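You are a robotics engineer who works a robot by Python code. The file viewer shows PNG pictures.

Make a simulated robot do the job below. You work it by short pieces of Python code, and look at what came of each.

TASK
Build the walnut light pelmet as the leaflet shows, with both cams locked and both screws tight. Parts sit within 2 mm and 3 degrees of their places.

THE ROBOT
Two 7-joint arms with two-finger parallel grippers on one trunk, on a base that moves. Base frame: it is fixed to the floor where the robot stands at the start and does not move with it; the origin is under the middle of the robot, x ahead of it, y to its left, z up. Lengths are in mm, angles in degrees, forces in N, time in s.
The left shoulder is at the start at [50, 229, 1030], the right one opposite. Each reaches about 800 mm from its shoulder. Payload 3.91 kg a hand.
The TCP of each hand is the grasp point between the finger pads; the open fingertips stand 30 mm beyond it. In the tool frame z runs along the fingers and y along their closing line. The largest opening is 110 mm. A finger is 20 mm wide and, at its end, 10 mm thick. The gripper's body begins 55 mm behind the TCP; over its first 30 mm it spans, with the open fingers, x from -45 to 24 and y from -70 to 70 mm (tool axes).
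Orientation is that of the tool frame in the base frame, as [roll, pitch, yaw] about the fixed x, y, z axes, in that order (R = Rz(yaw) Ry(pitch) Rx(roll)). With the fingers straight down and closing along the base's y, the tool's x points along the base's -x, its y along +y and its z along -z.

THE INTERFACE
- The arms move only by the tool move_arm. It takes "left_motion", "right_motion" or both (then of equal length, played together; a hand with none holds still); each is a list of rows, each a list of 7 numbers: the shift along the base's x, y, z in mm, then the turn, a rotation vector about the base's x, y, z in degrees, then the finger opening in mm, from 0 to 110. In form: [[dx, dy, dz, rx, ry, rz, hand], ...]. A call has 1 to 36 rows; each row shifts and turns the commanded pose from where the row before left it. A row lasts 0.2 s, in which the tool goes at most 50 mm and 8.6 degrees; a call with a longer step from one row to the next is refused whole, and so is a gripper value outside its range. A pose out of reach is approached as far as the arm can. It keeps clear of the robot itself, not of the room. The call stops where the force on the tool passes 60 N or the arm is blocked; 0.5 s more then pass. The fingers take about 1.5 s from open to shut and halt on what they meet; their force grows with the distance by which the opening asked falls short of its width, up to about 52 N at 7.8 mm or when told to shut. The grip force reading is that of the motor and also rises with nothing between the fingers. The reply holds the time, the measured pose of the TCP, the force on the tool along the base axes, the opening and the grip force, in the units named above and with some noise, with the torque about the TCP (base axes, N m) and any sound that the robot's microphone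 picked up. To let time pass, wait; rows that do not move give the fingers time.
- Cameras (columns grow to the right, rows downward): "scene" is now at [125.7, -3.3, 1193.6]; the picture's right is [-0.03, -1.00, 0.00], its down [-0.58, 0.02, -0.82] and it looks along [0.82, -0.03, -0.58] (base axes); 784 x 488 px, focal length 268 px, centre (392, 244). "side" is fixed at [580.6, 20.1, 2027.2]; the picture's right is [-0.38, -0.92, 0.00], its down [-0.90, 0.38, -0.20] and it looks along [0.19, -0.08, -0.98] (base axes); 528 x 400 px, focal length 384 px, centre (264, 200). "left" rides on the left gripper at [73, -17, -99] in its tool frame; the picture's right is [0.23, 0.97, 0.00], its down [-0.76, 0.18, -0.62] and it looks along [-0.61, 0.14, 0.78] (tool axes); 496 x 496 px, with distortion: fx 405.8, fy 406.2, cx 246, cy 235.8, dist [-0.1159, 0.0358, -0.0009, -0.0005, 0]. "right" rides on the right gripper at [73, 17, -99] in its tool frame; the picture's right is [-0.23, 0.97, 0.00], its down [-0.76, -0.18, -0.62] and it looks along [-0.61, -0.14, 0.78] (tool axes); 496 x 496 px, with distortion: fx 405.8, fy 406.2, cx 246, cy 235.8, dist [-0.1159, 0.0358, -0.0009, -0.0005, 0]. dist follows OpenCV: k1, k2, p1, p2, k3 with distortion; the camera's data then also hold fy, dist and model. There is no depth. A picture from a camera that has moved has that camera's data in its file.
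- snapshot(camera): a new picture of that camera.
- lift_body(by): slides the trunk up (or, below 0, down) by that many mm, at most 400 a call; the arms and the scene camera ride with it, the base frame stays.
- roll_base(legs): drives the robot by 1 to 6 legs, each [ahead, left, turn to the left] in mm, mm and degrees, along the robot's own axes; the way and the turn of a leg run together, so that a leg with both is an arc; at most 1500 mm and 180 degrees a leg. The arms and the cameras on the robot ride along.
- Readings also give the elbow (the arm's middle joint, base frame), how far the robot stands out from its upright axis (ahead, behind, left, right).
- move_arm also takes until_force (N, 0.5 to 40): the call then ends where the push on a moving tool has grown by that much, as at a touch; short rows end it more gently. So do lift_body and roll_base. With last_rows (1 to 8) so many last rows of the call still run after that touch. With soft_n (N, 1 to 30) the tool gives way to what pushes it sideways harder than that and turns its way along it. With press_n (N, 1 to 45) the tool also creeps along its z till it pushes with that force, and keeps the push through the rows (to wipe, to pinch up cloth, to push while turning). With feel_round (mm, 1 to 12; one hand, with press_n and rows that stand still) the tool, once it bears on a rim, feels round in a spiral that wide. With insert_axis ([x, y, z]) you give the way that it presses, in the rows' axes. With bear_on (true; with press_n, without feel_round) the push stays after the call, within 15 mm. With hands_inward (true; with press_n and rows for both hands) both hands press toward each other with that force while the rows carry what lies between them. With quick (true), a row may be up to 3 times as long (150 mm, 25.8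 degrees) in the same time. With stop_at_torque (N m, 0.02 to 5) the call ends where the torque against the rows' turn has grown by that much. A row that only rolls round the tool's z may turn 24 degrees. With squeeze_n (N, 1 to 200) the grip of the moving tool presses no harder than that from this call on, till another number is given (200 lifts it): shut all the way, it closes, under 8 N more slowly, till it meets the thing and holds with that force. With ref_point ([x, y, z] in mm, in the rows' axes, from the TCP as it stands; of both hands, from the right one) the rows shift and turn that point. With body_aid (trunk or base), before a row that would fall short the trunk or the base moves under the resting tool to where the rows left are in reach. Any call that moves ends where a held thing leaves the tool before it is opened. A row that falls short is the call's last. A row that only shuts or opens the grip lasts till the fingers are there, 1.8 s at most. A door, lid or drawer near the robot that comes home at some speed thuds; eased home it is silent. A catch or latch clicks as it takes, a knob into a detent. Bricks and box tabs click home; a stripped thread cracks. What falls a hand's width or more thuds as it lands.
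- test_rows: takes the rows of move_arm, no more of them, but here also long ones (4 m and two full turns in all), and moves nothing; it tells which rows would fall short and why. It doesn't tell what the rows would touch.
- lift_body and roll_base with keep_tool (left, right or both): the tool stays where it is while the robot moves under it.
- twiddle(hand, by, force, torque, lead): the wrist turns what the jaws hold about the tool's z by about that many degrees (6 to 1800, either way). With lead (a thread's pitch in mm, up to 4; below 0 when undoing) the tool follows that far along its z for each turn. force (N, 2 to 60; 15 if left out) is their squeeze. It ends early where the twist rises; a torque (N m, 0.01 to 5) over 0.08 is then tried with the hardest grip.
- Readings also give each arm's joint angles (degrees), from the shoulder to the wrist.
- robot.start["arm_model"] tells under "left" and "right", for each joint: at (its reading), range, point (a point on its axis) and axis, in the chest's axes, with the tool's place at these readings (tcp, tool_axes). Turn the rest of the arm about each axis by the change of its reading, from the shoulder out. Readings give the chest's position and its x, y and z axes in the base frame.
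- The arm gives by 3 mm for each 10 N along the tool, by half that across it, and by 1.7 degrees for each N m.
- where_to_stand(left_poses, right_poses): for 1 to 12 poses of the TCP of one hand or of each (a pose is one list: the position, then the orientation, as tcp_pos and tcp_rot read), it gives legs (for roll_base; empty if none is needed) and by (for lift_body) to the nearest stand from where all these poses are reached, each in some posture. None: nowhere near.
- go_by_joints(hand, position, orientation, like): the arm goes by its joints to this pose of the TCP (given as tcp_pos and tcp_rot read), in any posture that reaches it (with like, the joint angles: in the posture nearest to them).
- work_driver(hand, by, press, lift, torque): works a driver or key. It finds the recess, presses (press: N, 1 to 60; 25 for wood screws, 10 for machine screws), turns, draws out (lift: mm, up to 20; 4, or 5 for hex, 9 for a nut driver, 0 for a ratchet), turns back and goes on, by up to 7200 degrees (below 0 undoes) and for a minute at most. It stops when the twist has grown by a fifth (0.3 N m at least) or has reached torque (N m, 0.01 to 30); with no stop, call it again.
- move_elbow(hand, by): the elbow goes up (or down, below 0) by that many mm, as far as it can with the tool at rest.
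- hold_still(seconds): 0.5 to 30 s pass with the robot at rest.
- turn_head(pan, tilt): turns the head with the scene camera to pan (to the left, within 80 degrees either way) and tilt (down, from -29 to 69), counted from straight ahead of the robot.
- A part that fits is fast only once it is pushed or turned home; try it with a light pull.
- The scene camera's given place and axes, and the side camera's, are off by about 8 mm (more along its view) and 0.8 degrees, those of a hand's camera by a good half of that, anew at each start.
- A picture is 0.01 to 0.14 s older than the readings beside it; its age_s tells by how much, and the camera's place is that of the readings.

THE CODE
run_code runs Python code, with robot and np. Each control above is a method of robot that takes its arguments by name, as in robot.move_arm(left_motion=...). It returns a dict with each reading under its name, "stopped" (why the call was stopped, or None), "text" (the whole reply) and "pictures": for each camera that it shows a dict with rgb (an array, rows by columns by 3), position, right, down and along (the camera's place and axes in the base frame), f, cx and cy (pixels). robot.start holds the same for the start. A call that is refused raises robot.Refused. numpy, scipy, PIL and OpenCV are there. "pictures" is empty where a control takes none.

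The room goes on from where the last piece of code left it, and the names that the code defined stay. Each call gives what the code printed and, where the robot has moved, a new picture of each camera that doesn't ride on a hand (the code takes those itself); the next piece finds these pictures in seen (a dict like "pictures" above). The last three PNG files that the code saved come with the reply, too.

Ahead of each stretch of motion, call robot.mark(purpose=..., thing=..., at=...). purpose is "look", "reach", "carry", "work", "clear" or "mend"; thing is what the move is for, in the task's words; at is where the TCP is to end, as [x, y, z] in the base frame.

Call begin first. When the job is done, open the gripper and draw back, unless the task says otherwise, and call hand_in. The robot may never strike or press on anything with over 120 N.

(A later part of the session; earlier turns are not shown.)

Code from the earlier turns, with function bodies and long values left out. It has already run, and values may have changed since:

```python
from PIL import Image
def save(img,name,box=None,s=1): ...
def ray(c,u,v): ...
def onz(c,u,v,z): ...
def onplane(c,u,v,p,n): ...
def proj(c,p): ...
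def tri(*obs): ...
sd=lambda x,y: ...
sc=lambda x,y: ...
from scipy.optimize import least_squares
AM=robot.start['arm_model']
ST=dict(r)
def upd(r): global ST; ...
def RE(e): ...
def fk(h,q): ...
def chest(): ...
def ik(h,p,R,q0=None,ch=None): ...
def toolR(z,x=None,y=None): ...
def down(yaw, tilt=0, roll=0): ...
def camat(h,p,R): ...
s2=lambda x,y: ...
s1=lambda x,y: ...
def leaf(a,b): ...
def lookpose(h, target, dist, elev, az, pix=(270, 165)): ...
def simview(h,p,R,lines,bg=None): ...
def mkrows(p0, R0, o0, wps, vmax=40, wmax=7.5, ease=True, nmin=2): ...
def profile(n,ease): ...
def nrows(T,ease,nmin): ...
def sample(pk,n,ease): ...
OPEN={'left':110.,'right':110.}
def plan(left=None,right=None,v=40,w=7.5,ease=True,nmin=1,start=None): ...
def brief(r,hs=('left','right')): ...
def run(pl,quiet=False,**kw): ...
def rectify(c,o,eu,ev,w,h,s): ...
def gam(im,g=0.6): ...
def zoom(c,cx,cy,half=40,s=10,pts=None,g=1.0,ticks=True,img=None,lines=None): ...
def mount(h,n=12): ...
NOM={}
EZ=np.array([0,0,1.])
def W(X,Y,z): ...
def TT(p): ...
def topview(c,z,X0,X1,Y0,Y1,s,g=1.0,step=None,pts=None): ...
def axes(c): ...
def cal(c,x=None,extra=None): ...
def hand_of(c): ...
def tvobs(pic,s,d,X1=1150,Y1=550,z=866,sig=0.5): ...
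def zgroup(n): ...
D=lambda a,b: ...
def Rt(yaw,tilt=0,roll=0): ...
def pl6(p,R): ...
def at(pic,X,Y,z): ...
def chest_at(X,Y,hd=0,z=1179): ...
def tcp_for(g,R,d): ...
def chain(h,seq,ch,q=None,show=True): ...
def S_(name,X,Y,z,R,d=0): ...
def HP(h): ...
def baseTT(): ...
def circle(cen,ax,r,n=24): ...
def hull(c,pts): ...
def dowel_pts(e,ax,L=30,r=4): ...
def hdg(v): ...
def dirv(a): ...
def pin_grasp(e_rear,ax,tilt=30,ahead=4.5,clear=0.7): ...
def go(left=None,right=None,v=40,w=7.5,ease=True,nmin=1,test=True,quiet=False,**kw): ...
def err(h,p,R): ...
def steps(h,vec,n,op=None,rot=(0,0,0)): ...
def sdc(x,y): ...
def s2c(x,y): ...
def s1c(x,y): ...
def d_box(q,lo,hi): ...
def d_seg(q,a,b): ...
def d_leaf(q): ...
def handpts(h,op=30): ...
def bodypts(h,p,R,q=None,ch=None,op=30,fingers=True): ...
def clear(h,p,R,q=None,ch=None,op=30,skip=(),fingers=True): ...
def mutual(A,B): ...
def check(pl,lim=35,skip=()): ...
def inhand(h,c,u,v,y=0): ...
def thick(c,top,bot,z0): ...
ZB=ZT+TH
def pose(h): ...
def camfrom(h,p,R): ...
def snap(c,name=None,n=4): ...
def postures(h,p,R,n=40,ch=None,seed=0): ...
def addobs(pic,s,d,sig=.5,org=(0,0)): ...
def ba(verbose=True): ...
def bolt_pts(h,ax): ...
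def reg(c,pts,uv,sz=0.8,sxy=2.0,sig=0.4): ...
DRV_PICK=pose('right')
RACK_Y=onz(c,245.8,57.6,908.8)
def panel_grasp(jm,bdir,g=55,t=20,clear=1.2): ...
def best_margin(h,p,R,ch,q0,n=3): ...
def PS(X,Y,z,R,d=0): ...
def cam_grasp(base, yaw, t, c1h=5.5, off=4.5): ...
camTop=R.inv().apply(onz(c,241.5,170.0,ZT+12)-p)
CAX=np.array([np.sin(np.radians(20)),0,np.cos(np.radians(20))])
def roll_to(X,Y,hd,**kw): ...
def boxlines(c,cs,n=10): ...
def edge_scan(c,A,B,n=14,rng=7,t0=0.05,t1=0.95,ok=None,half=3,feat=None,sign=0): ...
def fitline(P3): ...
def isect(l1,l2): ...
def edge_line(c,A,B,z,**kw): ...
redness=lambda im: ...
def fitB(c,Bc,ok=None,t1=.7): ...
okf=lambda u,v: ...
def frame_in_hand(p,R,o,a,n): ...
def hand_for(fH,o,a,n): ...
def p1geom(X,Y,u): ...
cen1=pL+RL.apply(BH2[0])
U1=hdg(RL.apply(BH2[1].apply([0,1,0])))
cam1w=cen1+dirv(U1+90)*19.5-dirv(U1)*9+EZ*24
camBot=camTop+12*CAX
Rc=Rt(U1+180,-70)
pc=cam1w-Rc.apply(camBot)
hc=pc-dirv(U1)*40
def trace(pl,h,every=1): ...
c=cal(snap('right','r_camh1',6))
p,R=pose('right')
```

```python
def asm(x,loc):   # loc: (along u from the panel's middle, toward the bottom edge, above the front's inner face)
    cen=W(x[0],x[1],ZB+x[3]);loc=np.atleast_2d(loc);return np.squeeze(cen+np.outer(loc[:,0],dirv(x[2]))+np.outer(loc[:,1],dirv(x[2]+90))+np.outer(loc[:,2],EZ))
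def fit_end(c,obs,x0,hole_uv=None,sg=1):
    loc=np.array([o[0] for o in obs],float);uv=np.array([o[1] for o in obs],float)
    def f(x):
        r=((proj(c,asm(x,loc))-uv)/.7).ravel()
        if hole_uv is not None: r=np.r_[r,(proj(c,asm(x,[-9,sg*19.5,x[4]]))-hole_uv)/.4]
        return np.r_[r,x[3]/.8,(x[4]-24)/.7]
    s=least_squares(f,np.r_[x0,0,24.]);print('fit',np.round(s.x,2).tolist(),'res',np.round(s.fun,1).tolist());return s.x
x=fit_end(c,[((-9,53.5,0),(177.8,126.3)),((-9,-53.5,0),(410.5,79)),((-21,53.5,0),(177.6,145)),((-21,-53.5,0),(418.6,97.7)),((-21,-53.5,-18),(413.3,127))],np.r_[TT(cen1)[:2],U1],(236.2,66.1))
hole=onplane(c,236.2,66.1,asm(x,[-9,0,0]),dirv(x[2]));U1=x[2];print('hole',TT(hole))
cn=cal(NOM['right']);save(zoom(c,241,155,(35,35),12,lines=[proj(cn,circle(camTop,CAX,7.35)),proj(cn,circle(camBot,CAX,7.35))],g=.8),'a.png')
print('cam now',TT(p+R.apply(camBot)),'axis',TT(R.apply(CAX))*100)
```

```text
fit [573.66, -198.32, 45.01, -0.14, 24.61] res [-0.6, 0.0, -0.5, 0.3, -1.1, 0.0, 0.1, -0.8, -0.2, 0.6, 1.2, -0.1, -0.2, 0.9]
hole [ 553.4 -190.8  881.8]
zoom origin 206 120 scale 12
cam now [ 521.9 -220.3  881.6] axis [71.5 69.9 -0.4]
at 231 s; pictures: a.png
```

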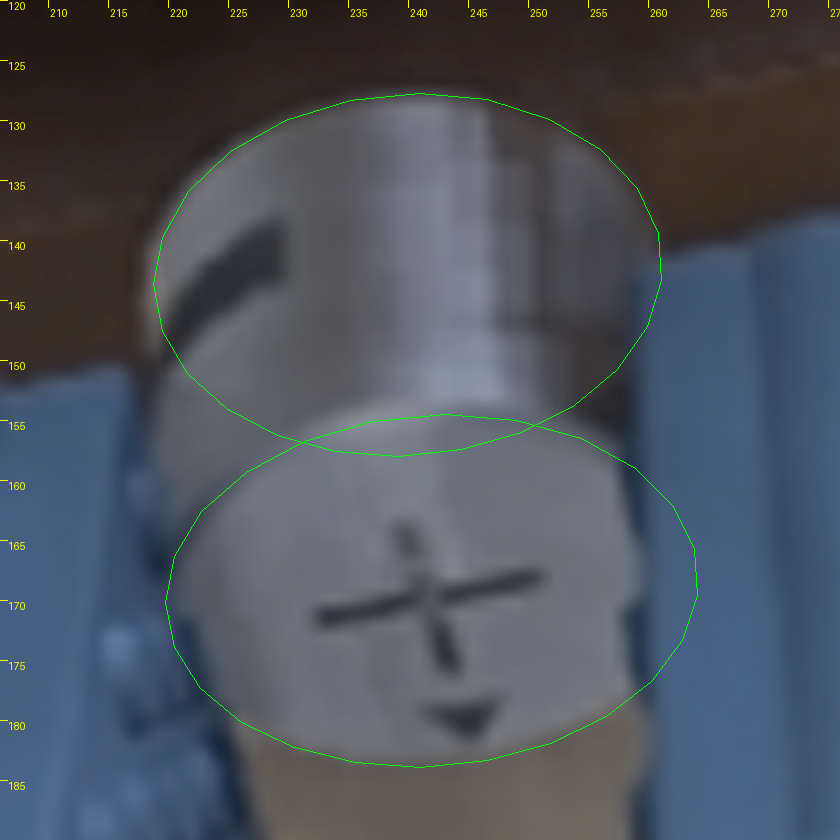

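```python
camTop[1]=-0.2;camBot=camTop+12*CAX;Rc=Rt(U1+180,-70);pc=hole-Rc.apply(camBot)
go(right=[(pc-dirv(U1)*8,Rc)],v=9);err('right',pc-dirv(U1)*8,Rc)
c=cal(snap('right','r_camh2',6));p,R=pose('right')
cps=asm(x,[(-9,53.5,0),(-9,-53.5,0),(-21,53.5,0),(-21,-53.5,0)])
save(np.hstack([zoom(c,240,135,(35,35),12,lines=[proj(c,circle(hole,dirv(U1),7.5))],g=.6),zoom(c,*((proj(c,cps[1])+proj(c,cps[3]))/2),(15,35),12,pts=proj(c,cps),g=.6),zoom(c,*((proj(c,cps[0])+proj(c,cps[2]))/2),(15,35),12,pts=proj(c,cps),g=.6)]),'a.png')
```

```text
t=232.5 stopped=None
 right: p=[493.9, -281.9, 887.7] r=[180.0, -70.1, 38.4] F=[0.1, 0.2, 0.5] T=[0.0, 0.0, 0.01] open=12.6 grip=25.7 q=[-4.6, 55.5, -42.3, 131.7, -150.8, 15.4, 4.9]
 >> right joints allow a turn about the tool's z of: [230.0, -190.0]
right err T [1.63, -0.81, -0.13] rot [0.05, -0.13, -0.06]
zoom origin 205 100 scale 12
zoom origin 420 117 scale 12
zoom origin 153 165 scale 12
at 232 s; pictures: scene, side, a.png
```

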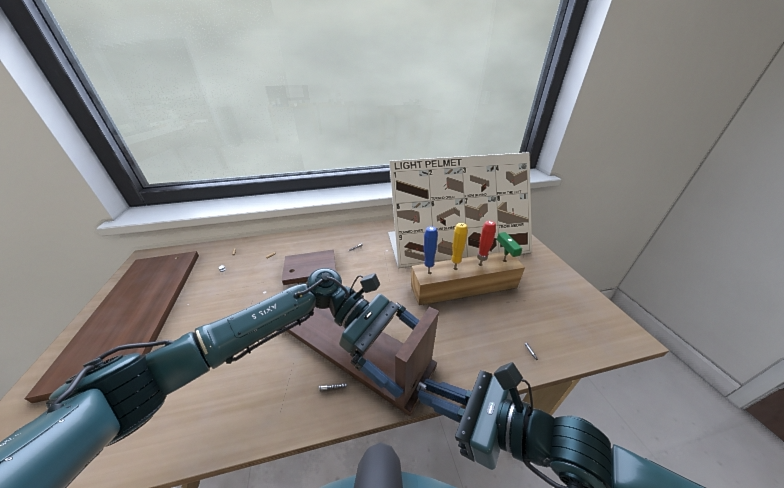

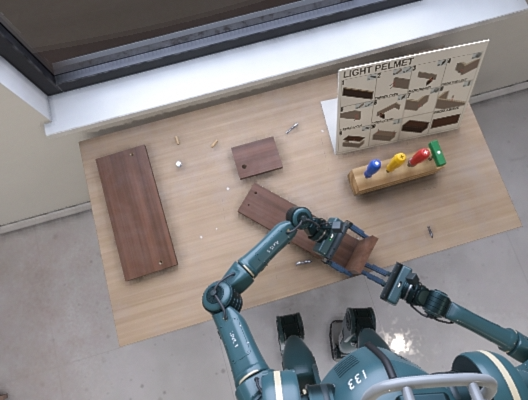

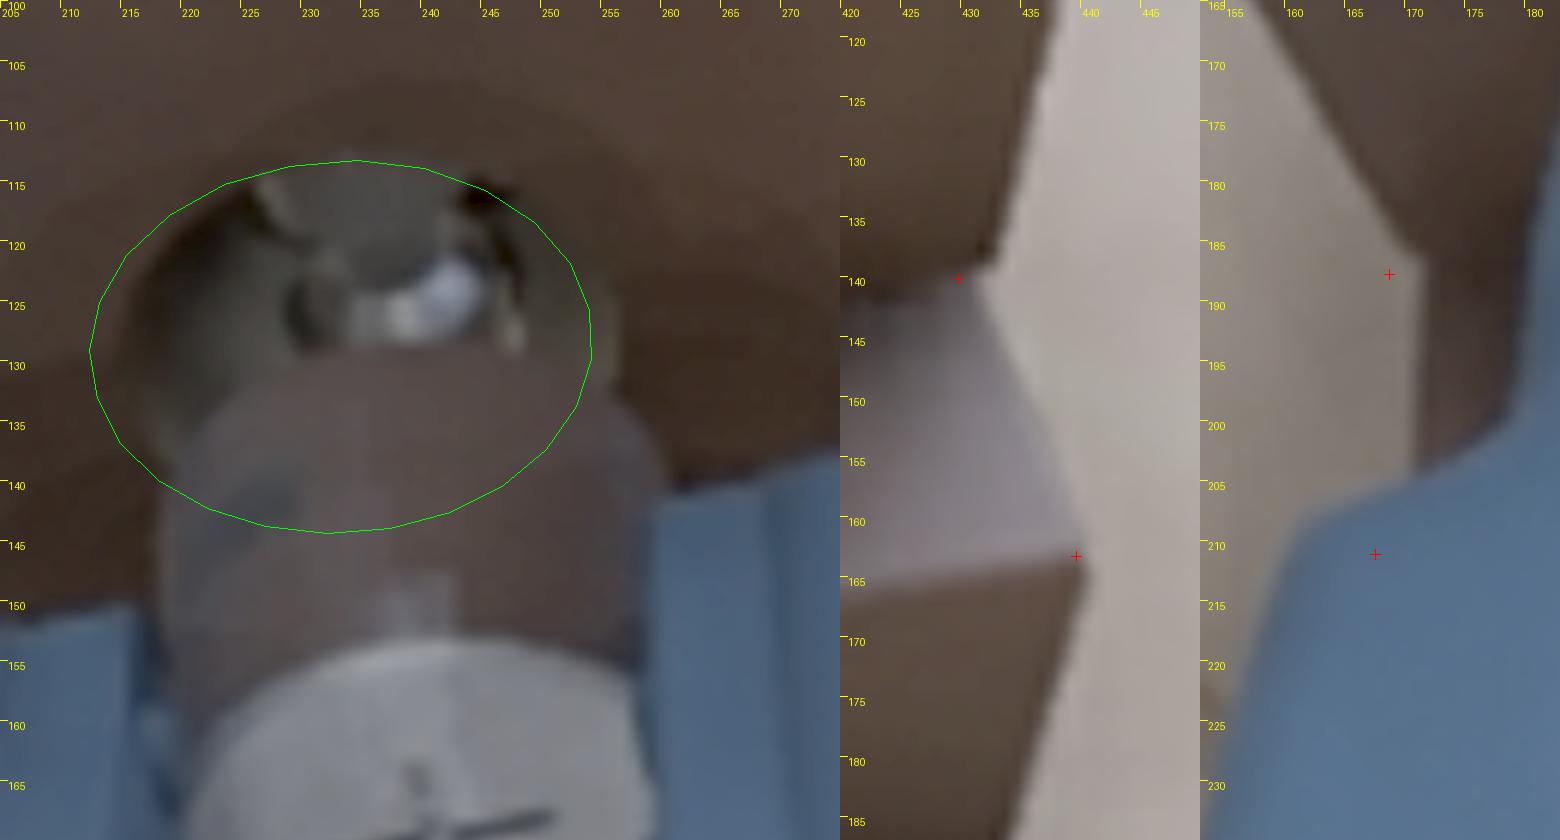

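```python
fix=reg(c,[hole,cps[0],cps[1],cps[3]],[(235.7,128.3),(171,187.3),(432.3,139.7),(441,163.5)],sig=.6)
uu=dirv(U1);d=hole-fix(p+R.apply(camBot));print(TT(d),d@uu);da=d@uu;d=d-uu*da
robot.mark(purpose="work",thing="cam",at=(pc+uu*5.5).tolist())
r=run({'right_motion':steps('right',d*1.2+uu*(da-3),3)+steps('right',uu*10,12)},until_force=4)
p,R=pose('right');print('depth',(p+R.apply(camBot)-hole)@uu,TT(p+R.apply(camBot)-hole))
c=cal(snap('right','r_camh3',6));save(zoom(c,240,155,(45,40),12,g=.6),'a.png')
```

```text
reg [-0.73, 0.36, 0.13] [-0.01, -0.02, 0.06] res [ 0.1  0.6 -0.2 -0.2 -0.6  0.2  0.6 -0.6]
[ 4.7  6.1 -0.1] 7.665933703162894
t=235.8 stopped=stopped in row 14 (right hand): the force on the tool changed by as much as was asked; the commanded pose now lies on the row's line, as far along as the tool got
 right: p=[502.8, -272.6, 888.0] r=[-179.9, -70.0, 38.3] F=[-2.1, 0.3, -2.0] T=[-0.03, 0.06, -0.01] open=12.6 grip=26.2 q=[-5.5, 50.4, -39.7, 130.7, -144.9, 19.3, -3.3]
 >> right joints allow a turn about the tool's z of: [210.0, -190.0] | stopped in row 14 (right hand): the force on the tool changed by as much as was asked; the commanded pose now lies on the row's line, as far along as the tool got
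depth 5.235490289317949 [3.8 3.6 0.3]
zoom origin 195 115 scale 12
at 236 s; pictures: scene, side, a.png
```

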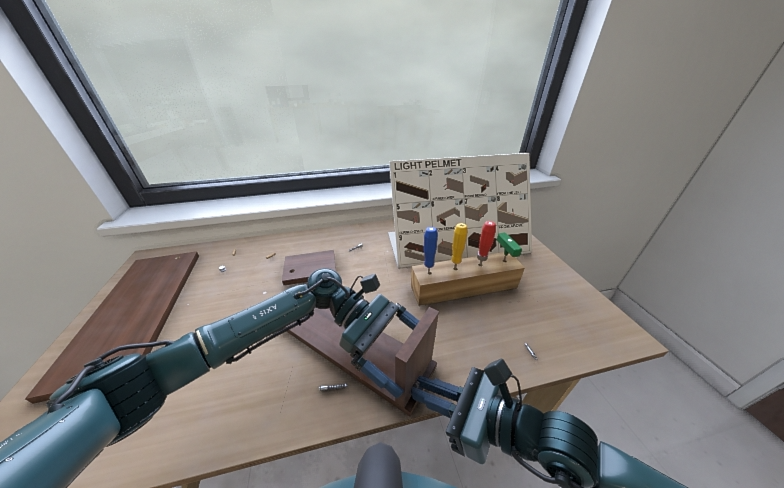

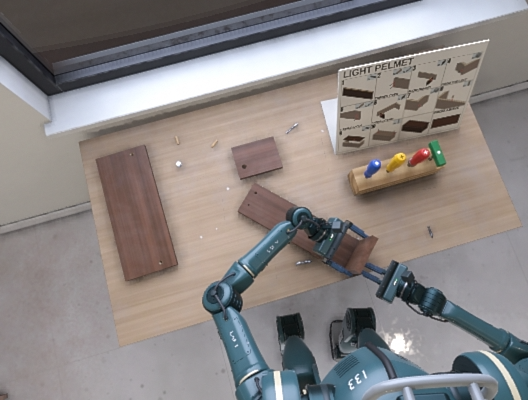

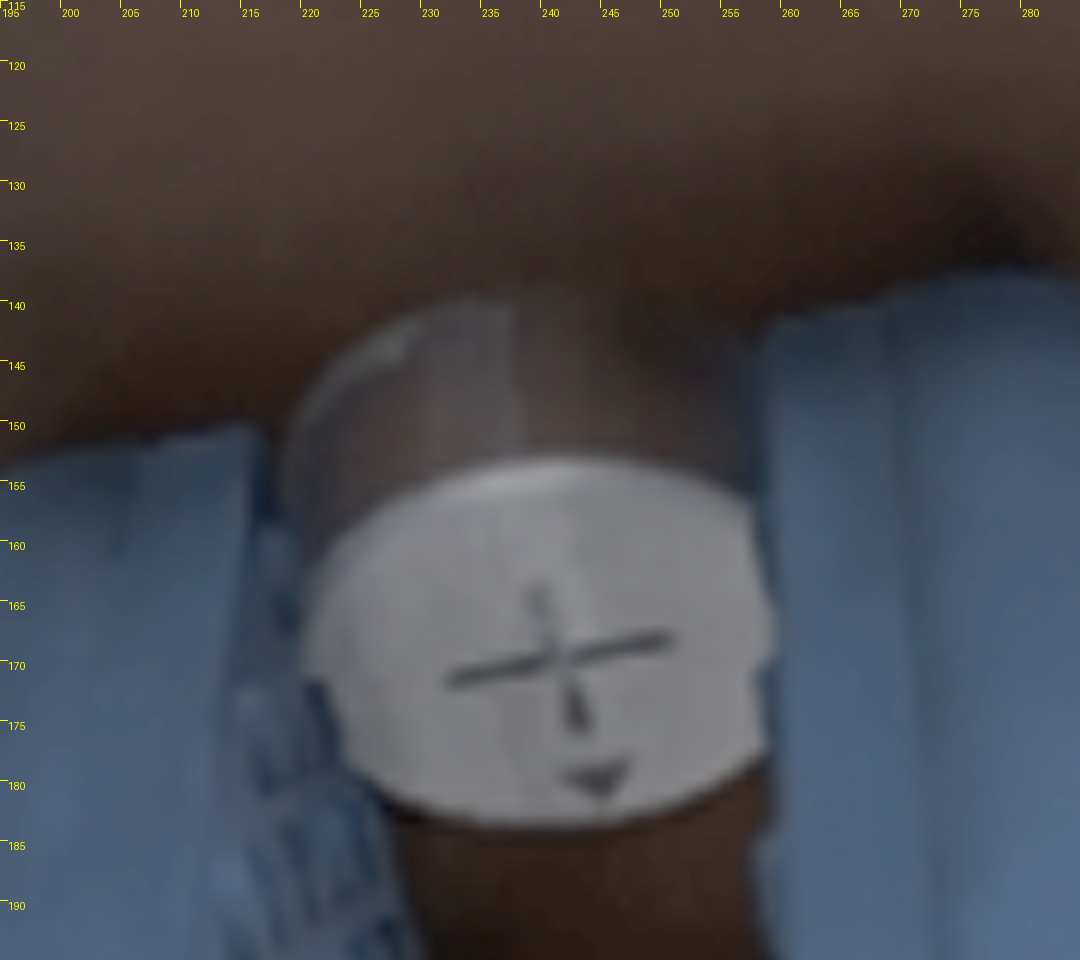

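```python
run({'right_motion':steps('right',[0,0,0],1,20)+steps('right',-uu*14,2,20)},quiet=True)
c=cal(snap('right','r_camh4',6));save(zoom(c,240,130,(45,40),10,g=.6),'a.png')
p,R=pose('right');c1=p+R.apply([10,0,30]);d=hole-uu*9.5-c1;print(TT(d))
run({'right_motion':steps('right',d,1,8)+steps('right',[0,0,0],1,0)},quiet=True)
r=run({'right_motion':steps('right',uu*13,13,0)},until_force=10)
p,R=pose('right');print('finger edge before the face',(hole-(p+R.apply([10,0,30])))@uu);brief(r,['left'])
```

```text
zoom origin 195 90 scale 10
[ 3.4  4.3 -5.6]
t=242.0 stopped=stopped in row 13 (right hand): the force on the tool changed by as much as was asked; the commanded pose now lies on the row's line, as far along as the tool got
 right: p=[503.3, -273.9, 884.0] r=[-179.0, -70.2, 37.5] F=[-3.4, -2.0, -0.6] T=[-0.04, 0.02, 0.0] open=0.0 grip=39.7 q=[-5.7, 50.6, -40.1, 129.8, -143.8, 17.9, -4.4]
 >> right joints allow a turn about the tool's z of: [220.0, -190.0] | stopped in row 13 (right hand): the force on the tool changed by as much as was asked; the commanded pose now lies on the row's line, as far along as the tool got
finger edge before the face 1.5430069320713227
t=242.0 stopped=stopped in row 13 (right hand): the force on the tool changed by as much as was asked; the commanded pose now lies on the row's line, as far along as the tool got
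 left: p=[565.2, -248.7, 920.0] r=[-178.0, -70.6, -143.7] F=[4.0, 4.5, 19.5] T=[0.03, 0.36, -0.04] open=106.6 grip=52.1 q=[51.8, 23.3, -68.6, 80.1, -54.2, 74.2, -87.4]
 >> right joints allow a turn about the tool's z of: [220.0, -190.0] | stopped in row 13 (right hand): the force on the tool changed by as much as was asked; the commanded pose now lies on the row's line, as far along as the tool got
at 242 s; pictures: scene, side, a.png
```

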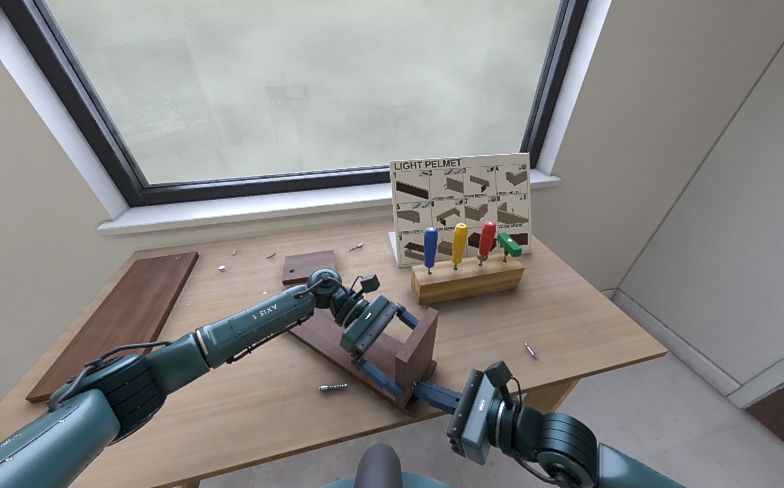

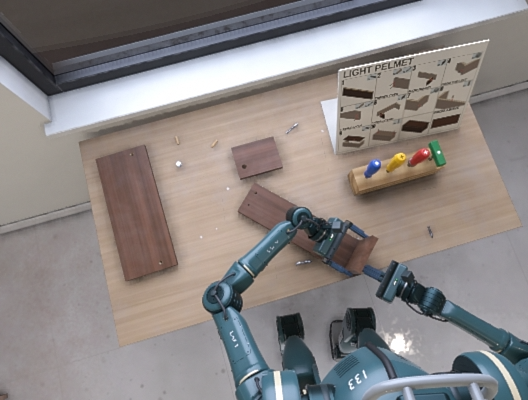

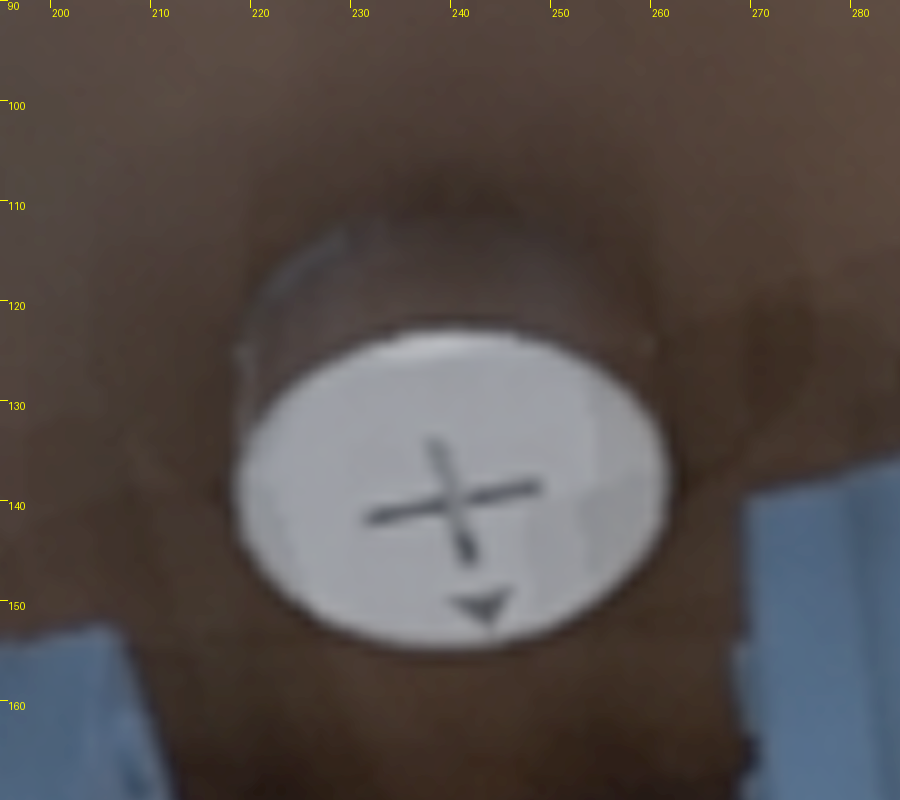

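```python
r=run({'right_motion':steps('right',[0,0,0],5,0)},press_n=15,insert_axis=[float(v) for v in uu])
p,R=pose('right');print('finger edge before the face',(hole-(p+R.apply([10,0,30])))@uu)
robot.mark(purpose="clear",thing="cam",at=(p-uu*40).tolist())
run({'right_motion':steps('right',-uu*12,1,8)+steps('right',-uu*26+EZ*4,2,24)})
c=cal(snap('right','r_camh5',8));save(zoom(c,240,90,(45,40),12,g=.6,lines=[proj(c,circle(hole,uu,7.5))]),'a.png')
```

```text
t=243.2 stopped=None
 right: p=[503.6, -273.7, 884.1] r=[-179.2, -70.1, 37.7] F=[-10.9, -11.0, 1.0] T=[0.01, 0.01, -0.07] open=0.0 grip=39.7 q=[-5.6, 50.1, -39.9, 129.8, -144.0, 18.6, -4.4]
 >> right joints allow a turn about the tool's z of: [210.0, -190.0]
finger edge before the face 1.202177744253798
t=244.3 stopped=None
 right: p=[477.5, -293.4, 886.6] r=[-179.4, -70.0, 37.8] F=[-0.5, -0.1, 0.2] T=[-0.02, -0.06, 0.02] open=24.1 grip=0.0 q=[-11.8, 57.4, -36.5, 132.7, -142.8, 12.9, -4.1]
 >> right joints allow a turn about the tool's z of: [230.0, -190.0]
zoom origin 195 50 scale 12
at 244 s; pictures: scene, side, a.png
```

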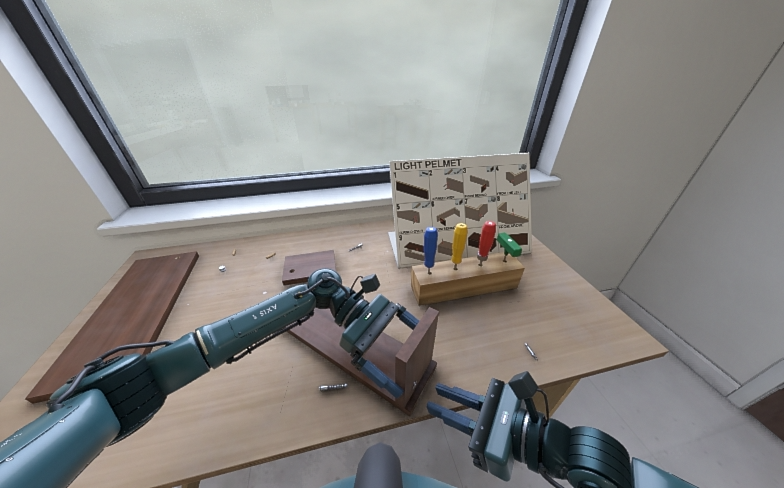

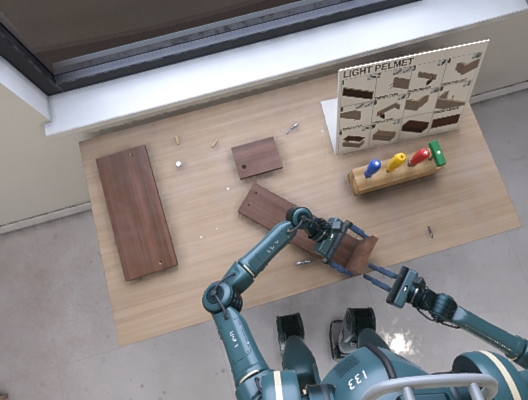

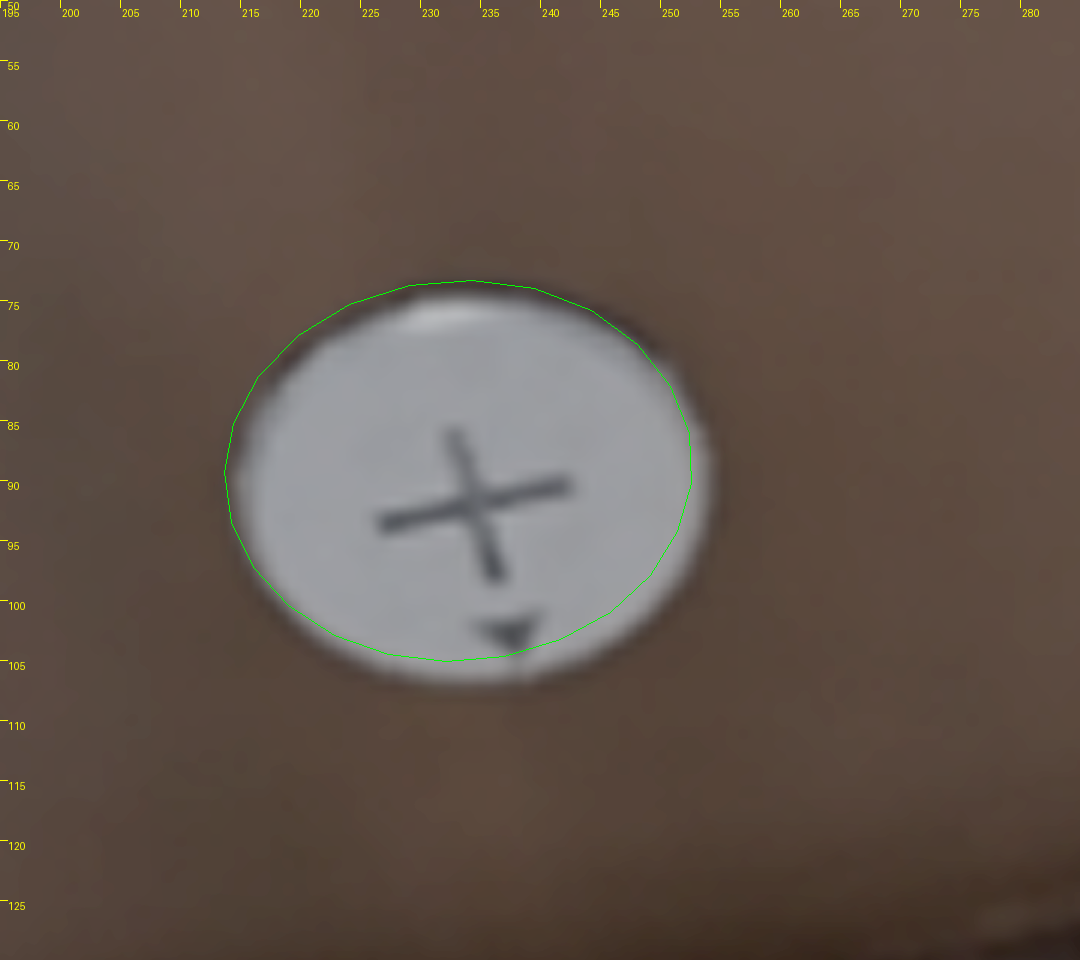

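```python
import inspect
print(DRV_PICK, TT(DRV_PICK[0]) if isinstance(DRV_PICK,(list,tuple)) else None)
print(baseTT(), OPEN)
print({k:v for k,v in ST.items() if k not in('text','pictures')})
c=snap('scene');s=snap('side')
Image.fromarray(c['rgb']).resize((1568,976),Image.BICUBIC).save('a.png')
Image.fromarray(s['rgb']).resize((1584,1200),Image.BICUBIC).save('b.png')
```

```text
(array([ 745.4, -453.9,  990.8]), Rotation.from_matrix(array([[ 0.9,  0.4,  0. ],
                            [ 0.4, -0.9, -0. ],
                            [-0. ,  0. , -1. ]]))) [ 792.  -366.6  990.8]
(array([221.8, -83.5]), -10.3) {'left': 90.0, 'right': 24.0}
{'stopped': None, 't': 244.3, 'left_tcp_pos': [565.2, -248.7, 920.0], 'left_tcp_rot': [-178.1, -70.6, -143.9], 'left_ft_force': [3.3, 3.8, 19.3], 'left_still pressing with': 22, 'left_wrist_torque': [0.03, 0.31, 0.0], 'left_opening': 106.6, 'left_finger_force': 51.7, 'left_joint angles': [51.8, 23.3, -68.6, 80.1, -54.3, 74.2, -87.4], 'left_elbow': [578.6, 134.7, 1002.6], 'right_tcp_pos': [477.5, -293.4, 886.6], 'right_tcp_rot': [-179.4, -70.0, 37.8], 'right_ft_force': [-0.5, -0.1, 0.2], 'right_wrist_torque': [-0.02, -0.06, 0.02], 'right_opening': 24.1, 'right_finger_force': 0.0, 'right_joint angles': [-11.8, 57.4, -36.5, 132.7, -142.8, 12.9, -4.1], 'right_elbow': [96.7, -574.5, 1003.5], "right joints allow a turn about the tool's z of": [230.0, -190.0], 'trunk travel left (down, up)': [-401.0, 102.0], 'robot x, y, heading': [210.9, -108.1, -16.8], 'stands out': [539.0, 295.0, 407.0, 555.0], 'chest position': [208.5, -104.4, 1181.5], 'chest axes': [[0.9567, -0.2911, 0.0009], [0.2911, 0.9567, -0.0006], [-0.0007, 0.0009, 1.0]], 'head pan, tilt': [-1.9, 35.3]}
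at 244 s; pictures: a.png, b.png
```

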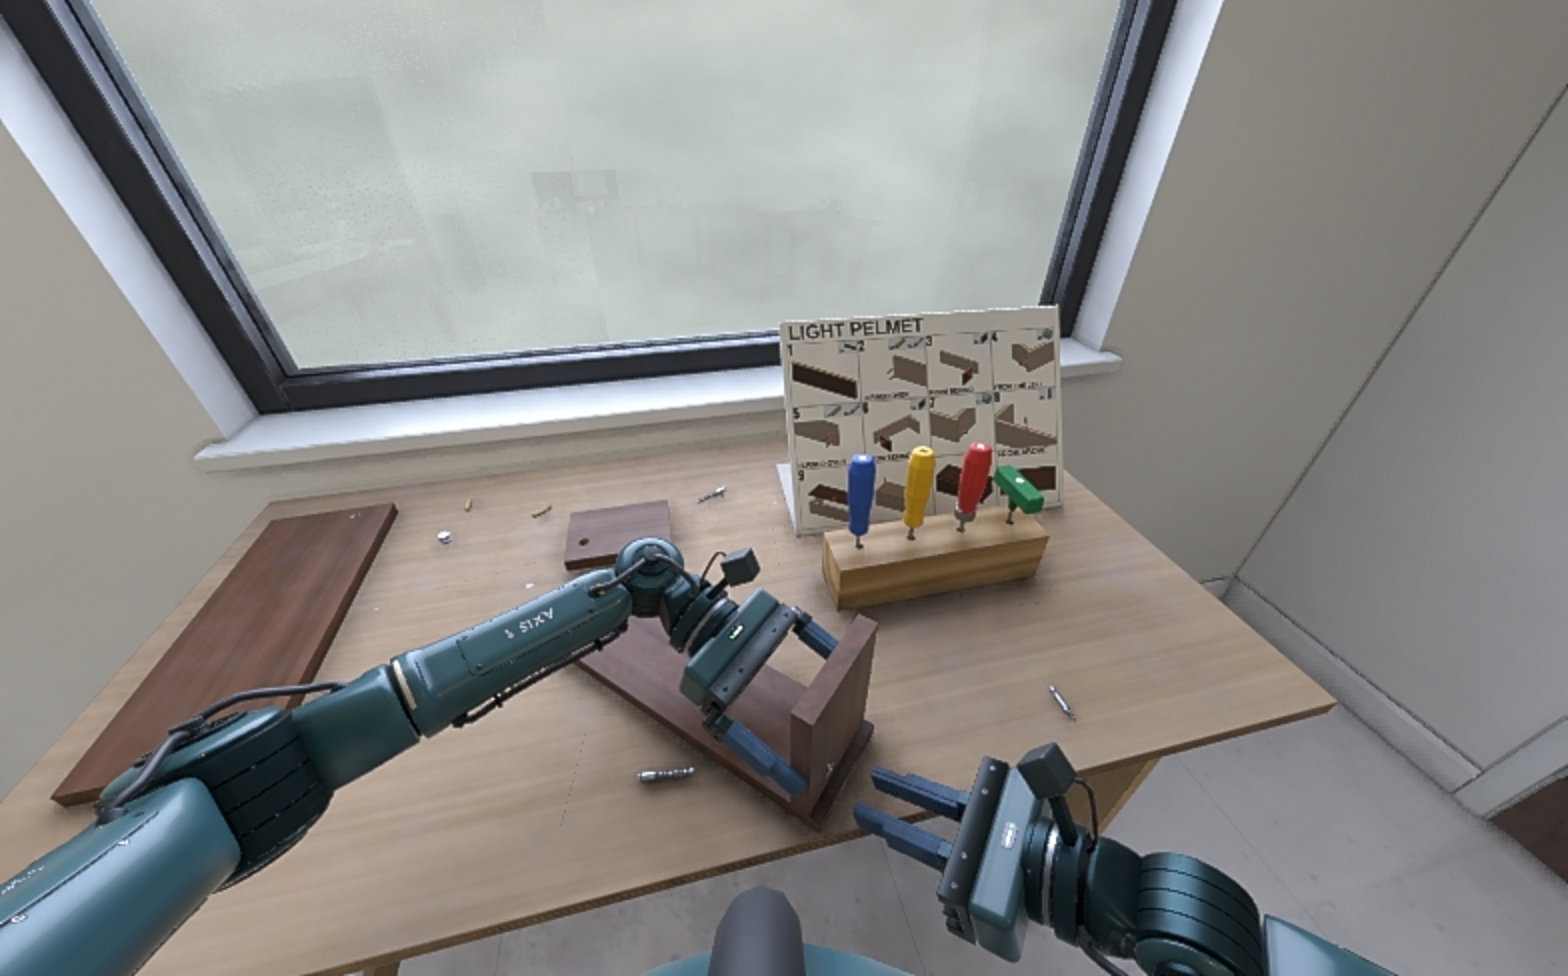

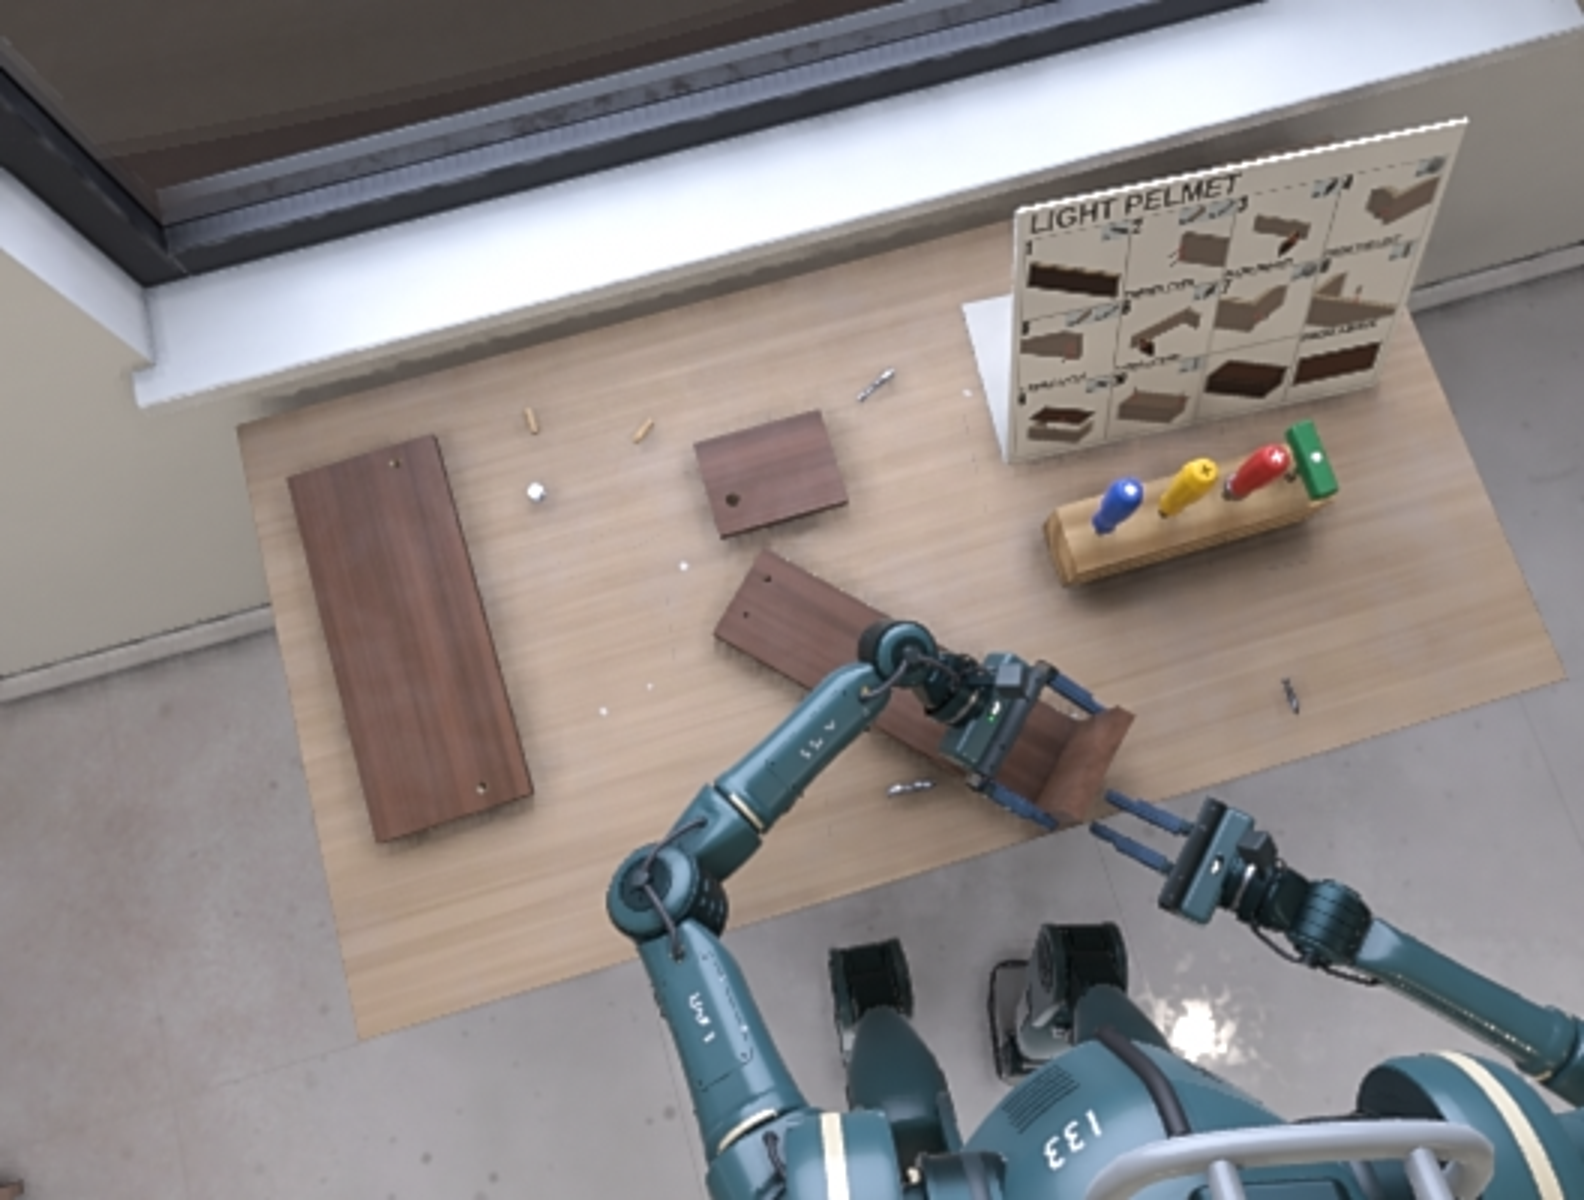

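```python
print(np.round(AM['right']['range']).tolist())
cp,cR=chest();q=np.array(ST['right_joint angles']);print('joints',np.round(TT(fk('right',q)[2]@cR.T+cp)).tolist(), np.round(TT(pose('right')[0])))
print('hole',TT(hole),'uu',hdg(uu))
Rl=Rt(225,-90);pl_=hole-uu*155
for o in postures('right',pl_,Rl,40)[:12]: print(o)
print('pick')
for yaw in (-135,-150,-180):
    print(yaw,postures('right',DRV_PICK[0],Rt(yaw,0),12)[:4])
```

```text
[[-66.0, 170.0], [-23.0, 147.0], [-147.0, 147.0], [2.0, 144.0], [-164.0, 164.0], [-115.0, 115.0], [-172.0, 172.0]]
joints [[238.0, -251.0, 1182.0], [227.0, -314.0, 1182.0], [203.0, -390.0, 1133.0], [161.0, -561.0, 1005.0], [235.0, -505.0, 977.0], [381.0, -364.0, 951.0], [418.0, -327.0, 933.0]] [ 507. -238.  887.]
hole [ 553.4 -190.8  881.8] uu 45.00831245627268
([25, 77, -97, 121, -129, -46, -18], [208, -614, 1101], 22)
([48, 75, -122, 121, -123, -51, -23], [236, -616, 1110], 22)
([45, 76, -119, 121, -124, -50, -22], [232, -616, 1109], 22)
([-45, 49, -8, 121, -20, 34, -137], [56, -518, 1021], 21)
([-46, 36, 1, 121, -42, 41, -118], [31, -463, 992], 20)
([-45, 27, 6, 121, -53, 48, -109], [23, -421, 973], 20)
([-45, 29, 5, 121, -51, 46, -111], [24, -432, 977], 20)
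([-35, -8, 27, 121, -81, 83, -93], [75, -250, 918], 14)
([-40, 60, -18, 121, 5, 32, -159], [92, -560, 1047], 12)
([37, 77, -110, 121, 54, 48, 160], [221, -615, 1105], 12)
([-33, -12, 30, 121, 97, -87, 87], [88, -234, 916], 11)
([-39, 62, -20, 121, 9, 33, -162], [98, -565, 1051], 9)
pick
-135 [([89, 20, -88, 51, -92, 91, -24], [504, -454, 1178], 24), ([111, -20, 147, 51, 41, 70, -67], [521, -272, 1271], 0), ([108, -23, 137, 51, -130, -73, 110], [522, -258, 1258], 0), ([108, -23, 137, 51, -130, -73, 110], [522, -258, 1258], 0)]
-150 [([87, 20, -82, 51, -97, 93, -9], [504, -453, 1167], 21), ([108, -23, 137, 51, -130, -73, 125], [522, -258, 1258], 0), ([72, -23, 43, 51, 130, 107, -55], [522, -258, 1104], 0), ([108, -23, 137, 51, 50, 73, -55], [522, -258, 1258], 0)]
-180 [([85, 19, -78, 51, -100, 95, 20], [504, -452, 1159], 20), ([76, 16, -57, 51, 61, -103, -163], [506, -437, 1122], 9), ([111, 9, -147, 51, -37, 69, 10], [509, -404, 1276], 0), ([108, -23, 137, 51, -130, -73, 155], [522, -258, 1258], 0)]
at 244 s; pictures: none, as the robot has not moved
```

```python
p0,R0=pose('right')
pk,Rk=DRV_PICK
wp=[(p0+W(0,-45,35),Rt(222,-58),30),(W(620,-350,1040),Rt(215,-25),40),(W(745,-366,1092),Rt(210,-3),48),(pk+[0,0,88],Rk,50)]
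pl=plan(right=wp,v=42)
check(pl,60);trace(pl,'right',2)
print(robot.test_rows(**pl)['text'])
```

```text
13 rows; near: {('right', 'table'): (33, 1), ('right', 'blue'): (31, 13), ('right', 'yel'): (19, 12), ('right', 'red'): (27, 13), 'arms': (49, 1)} end q {'right': [87, 15, -59, 48, -114, 110, -13]}
1 0.0 [ -13   59  -34  135 -143   16   -2] elbow [ 160 -566 1012]
3 0.0 [  -8   68  -25  142 -136   32    7] elbow [ 176 -595 1058]
5 0.0 [  21   62  -28  138 -116   65    8] elbow [ 249 -592 1044]
7 0.0 [  47   51  -35  124 -107   92    9] elbow [ 342 -574 1056]
9 0.0 [  68   39  -47  100 -106  106    7] elbow [ 427 -538 1101]
11 0.0 [  83   23  -55   67 -110  113   -4] elbow [ 492 -473 1156]
13 0.0 [  87   15  -59   48 -114  110  -13] elbow [ 514 -433 1175]
every row is in reach
at 244 s; pictures: scene, side
```

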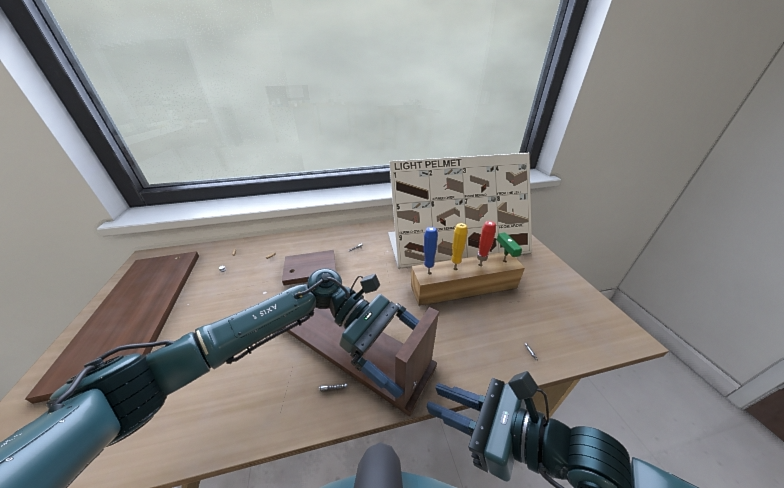

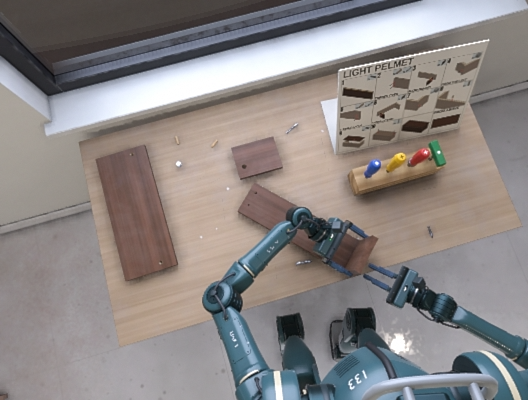

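```python
wp=[(p0+W(15,-50,35),Rt(222,-58),30),(W(630,-350,1045),Rt(215,-25),40),(W(745,-366,1095),Rt(210,-3),48),(pk+[0,0,85],Rk,50)]
pl=plan(right=wp,v=42);check(pl,40)
robot.mark(purpose="reach",thing="cross screwdriver",at=[float(x) for x in pk])
r=run(pl)
err('right',pk+[0,0,85],Rk)
c=cal(snap('right','drv2'))
top=W(792,-365,1035)
ln=[proj(c,circle(np.r_[RACK_Y[:2],1030],EZ,12)),proj(c,[np.r_[RACK_Y[:2],1035],RACK_Y])]
Image.fromarray(zoom(c,248,248,248,2,lines=ln)).save('a.png')
print(RACK_Y,TT(RACK_Y))
```

```text
13 rows; near: {('right', 'table'): (33, 1), ('right', 'blue'): (29, 13), ('right', 'yel'): (18, 13), ('right', 'red'): (25, 13)} end q {'right': [86, 15, -59, 49, -114, 109, -13]}
t=247.5 stopped=None
 right: p=[746.5, -451.9, 1075.6] r=[179.1, 0.4, 23.6] F=[0.5, -0.8, -0.5] T=[-0.04, -0.02, -0.03] open=50.2 grip=0.0 q=[92.0, 17.4, -73.9, 48.3, -100.7, 103.8, -10.7]
 >> right joints allow a turn about the tool's z of: [180.0, -160.0]
right err T [0.99, 2.32, -0.03] rot [-0.02, 0.16, -0.07]
zoom origin 0 0 scale 2
[ 745.  -455.   908.8] [ 791.7 -367.7  908.8]
at 248 s; pictures: scene, side, a.png
```

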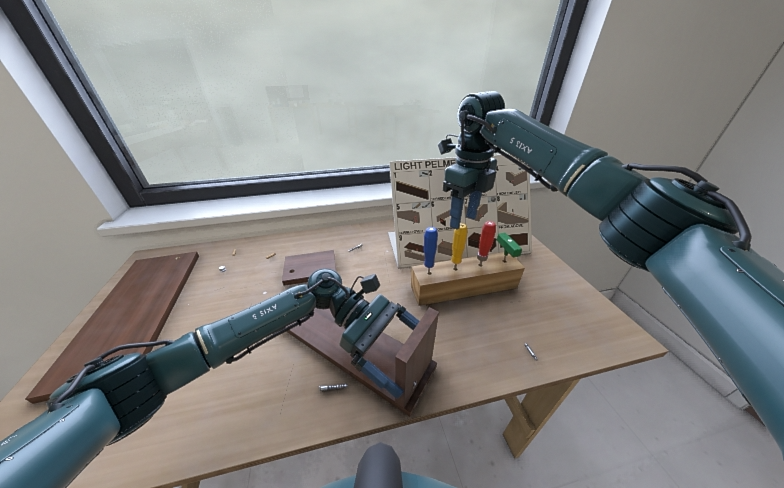

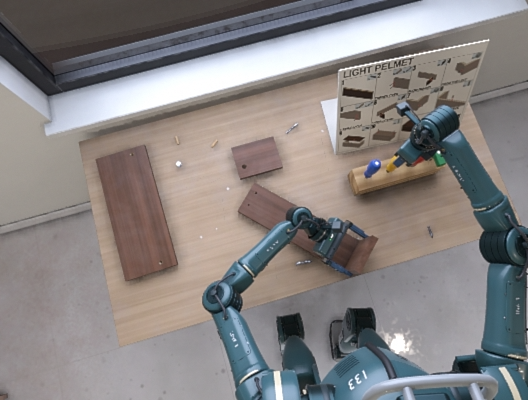

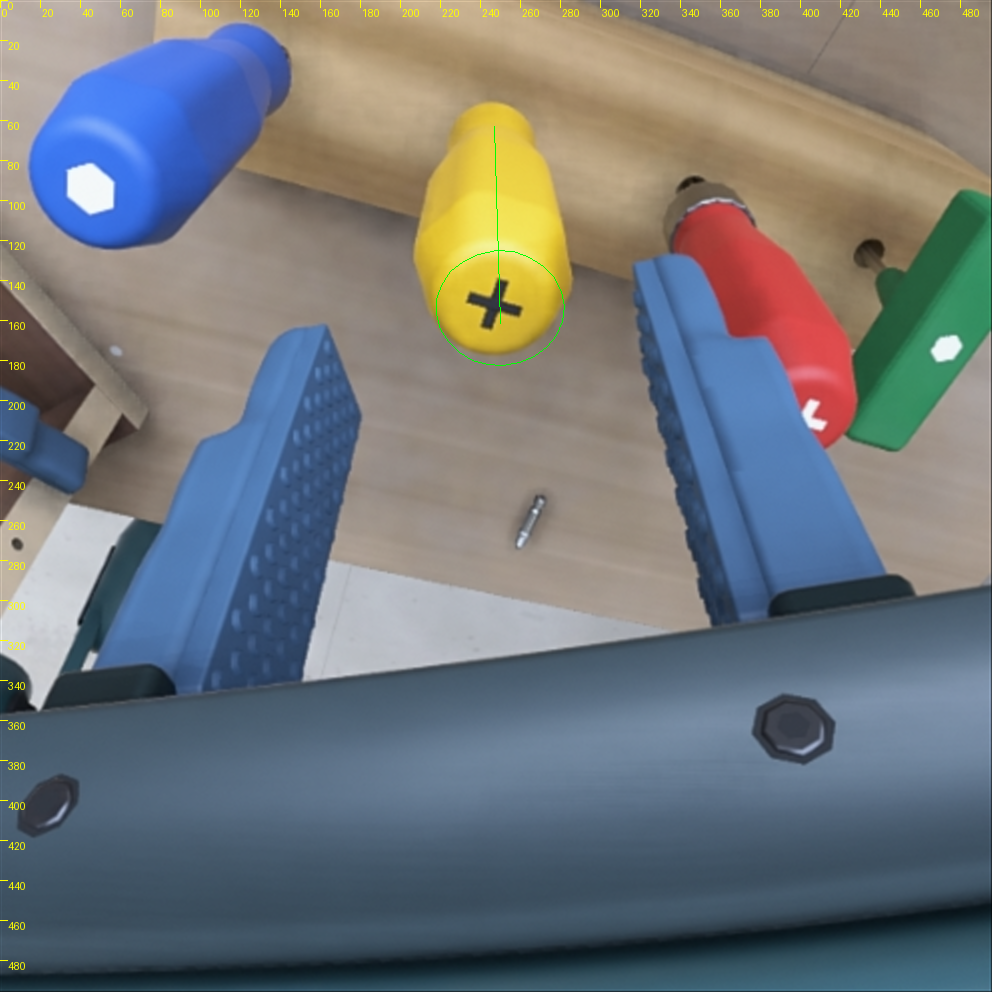

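```python
tp=onz(c,247,152,1035);print('top',TT(tp))
for z in (940,945,950): print('neck',z,TT(onz(c,245.3,68,z)))
cs=cal(snap('scene'))
Image.fromarray(zoom(cs,462,240,40,12,lines=[proj(cs,[tp,RACK_Y])])).save('a.png')
for zz in (1033,1035,1037):print(zz,TT(onz(c,247,152,zz)))
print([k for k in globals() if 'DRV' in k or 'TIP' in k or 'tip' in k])
```

```text
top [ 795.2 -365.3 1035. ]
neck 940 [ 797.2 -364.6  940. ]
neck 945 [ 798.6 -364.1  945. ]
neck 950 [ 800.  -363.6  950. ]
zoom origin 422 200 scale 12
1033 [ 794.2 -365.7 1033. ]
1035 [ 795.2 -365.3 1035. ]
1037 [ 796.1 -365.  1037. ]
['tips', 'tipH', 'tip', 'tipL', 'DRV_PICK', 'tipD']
at 248 s; pictures: a.png
```

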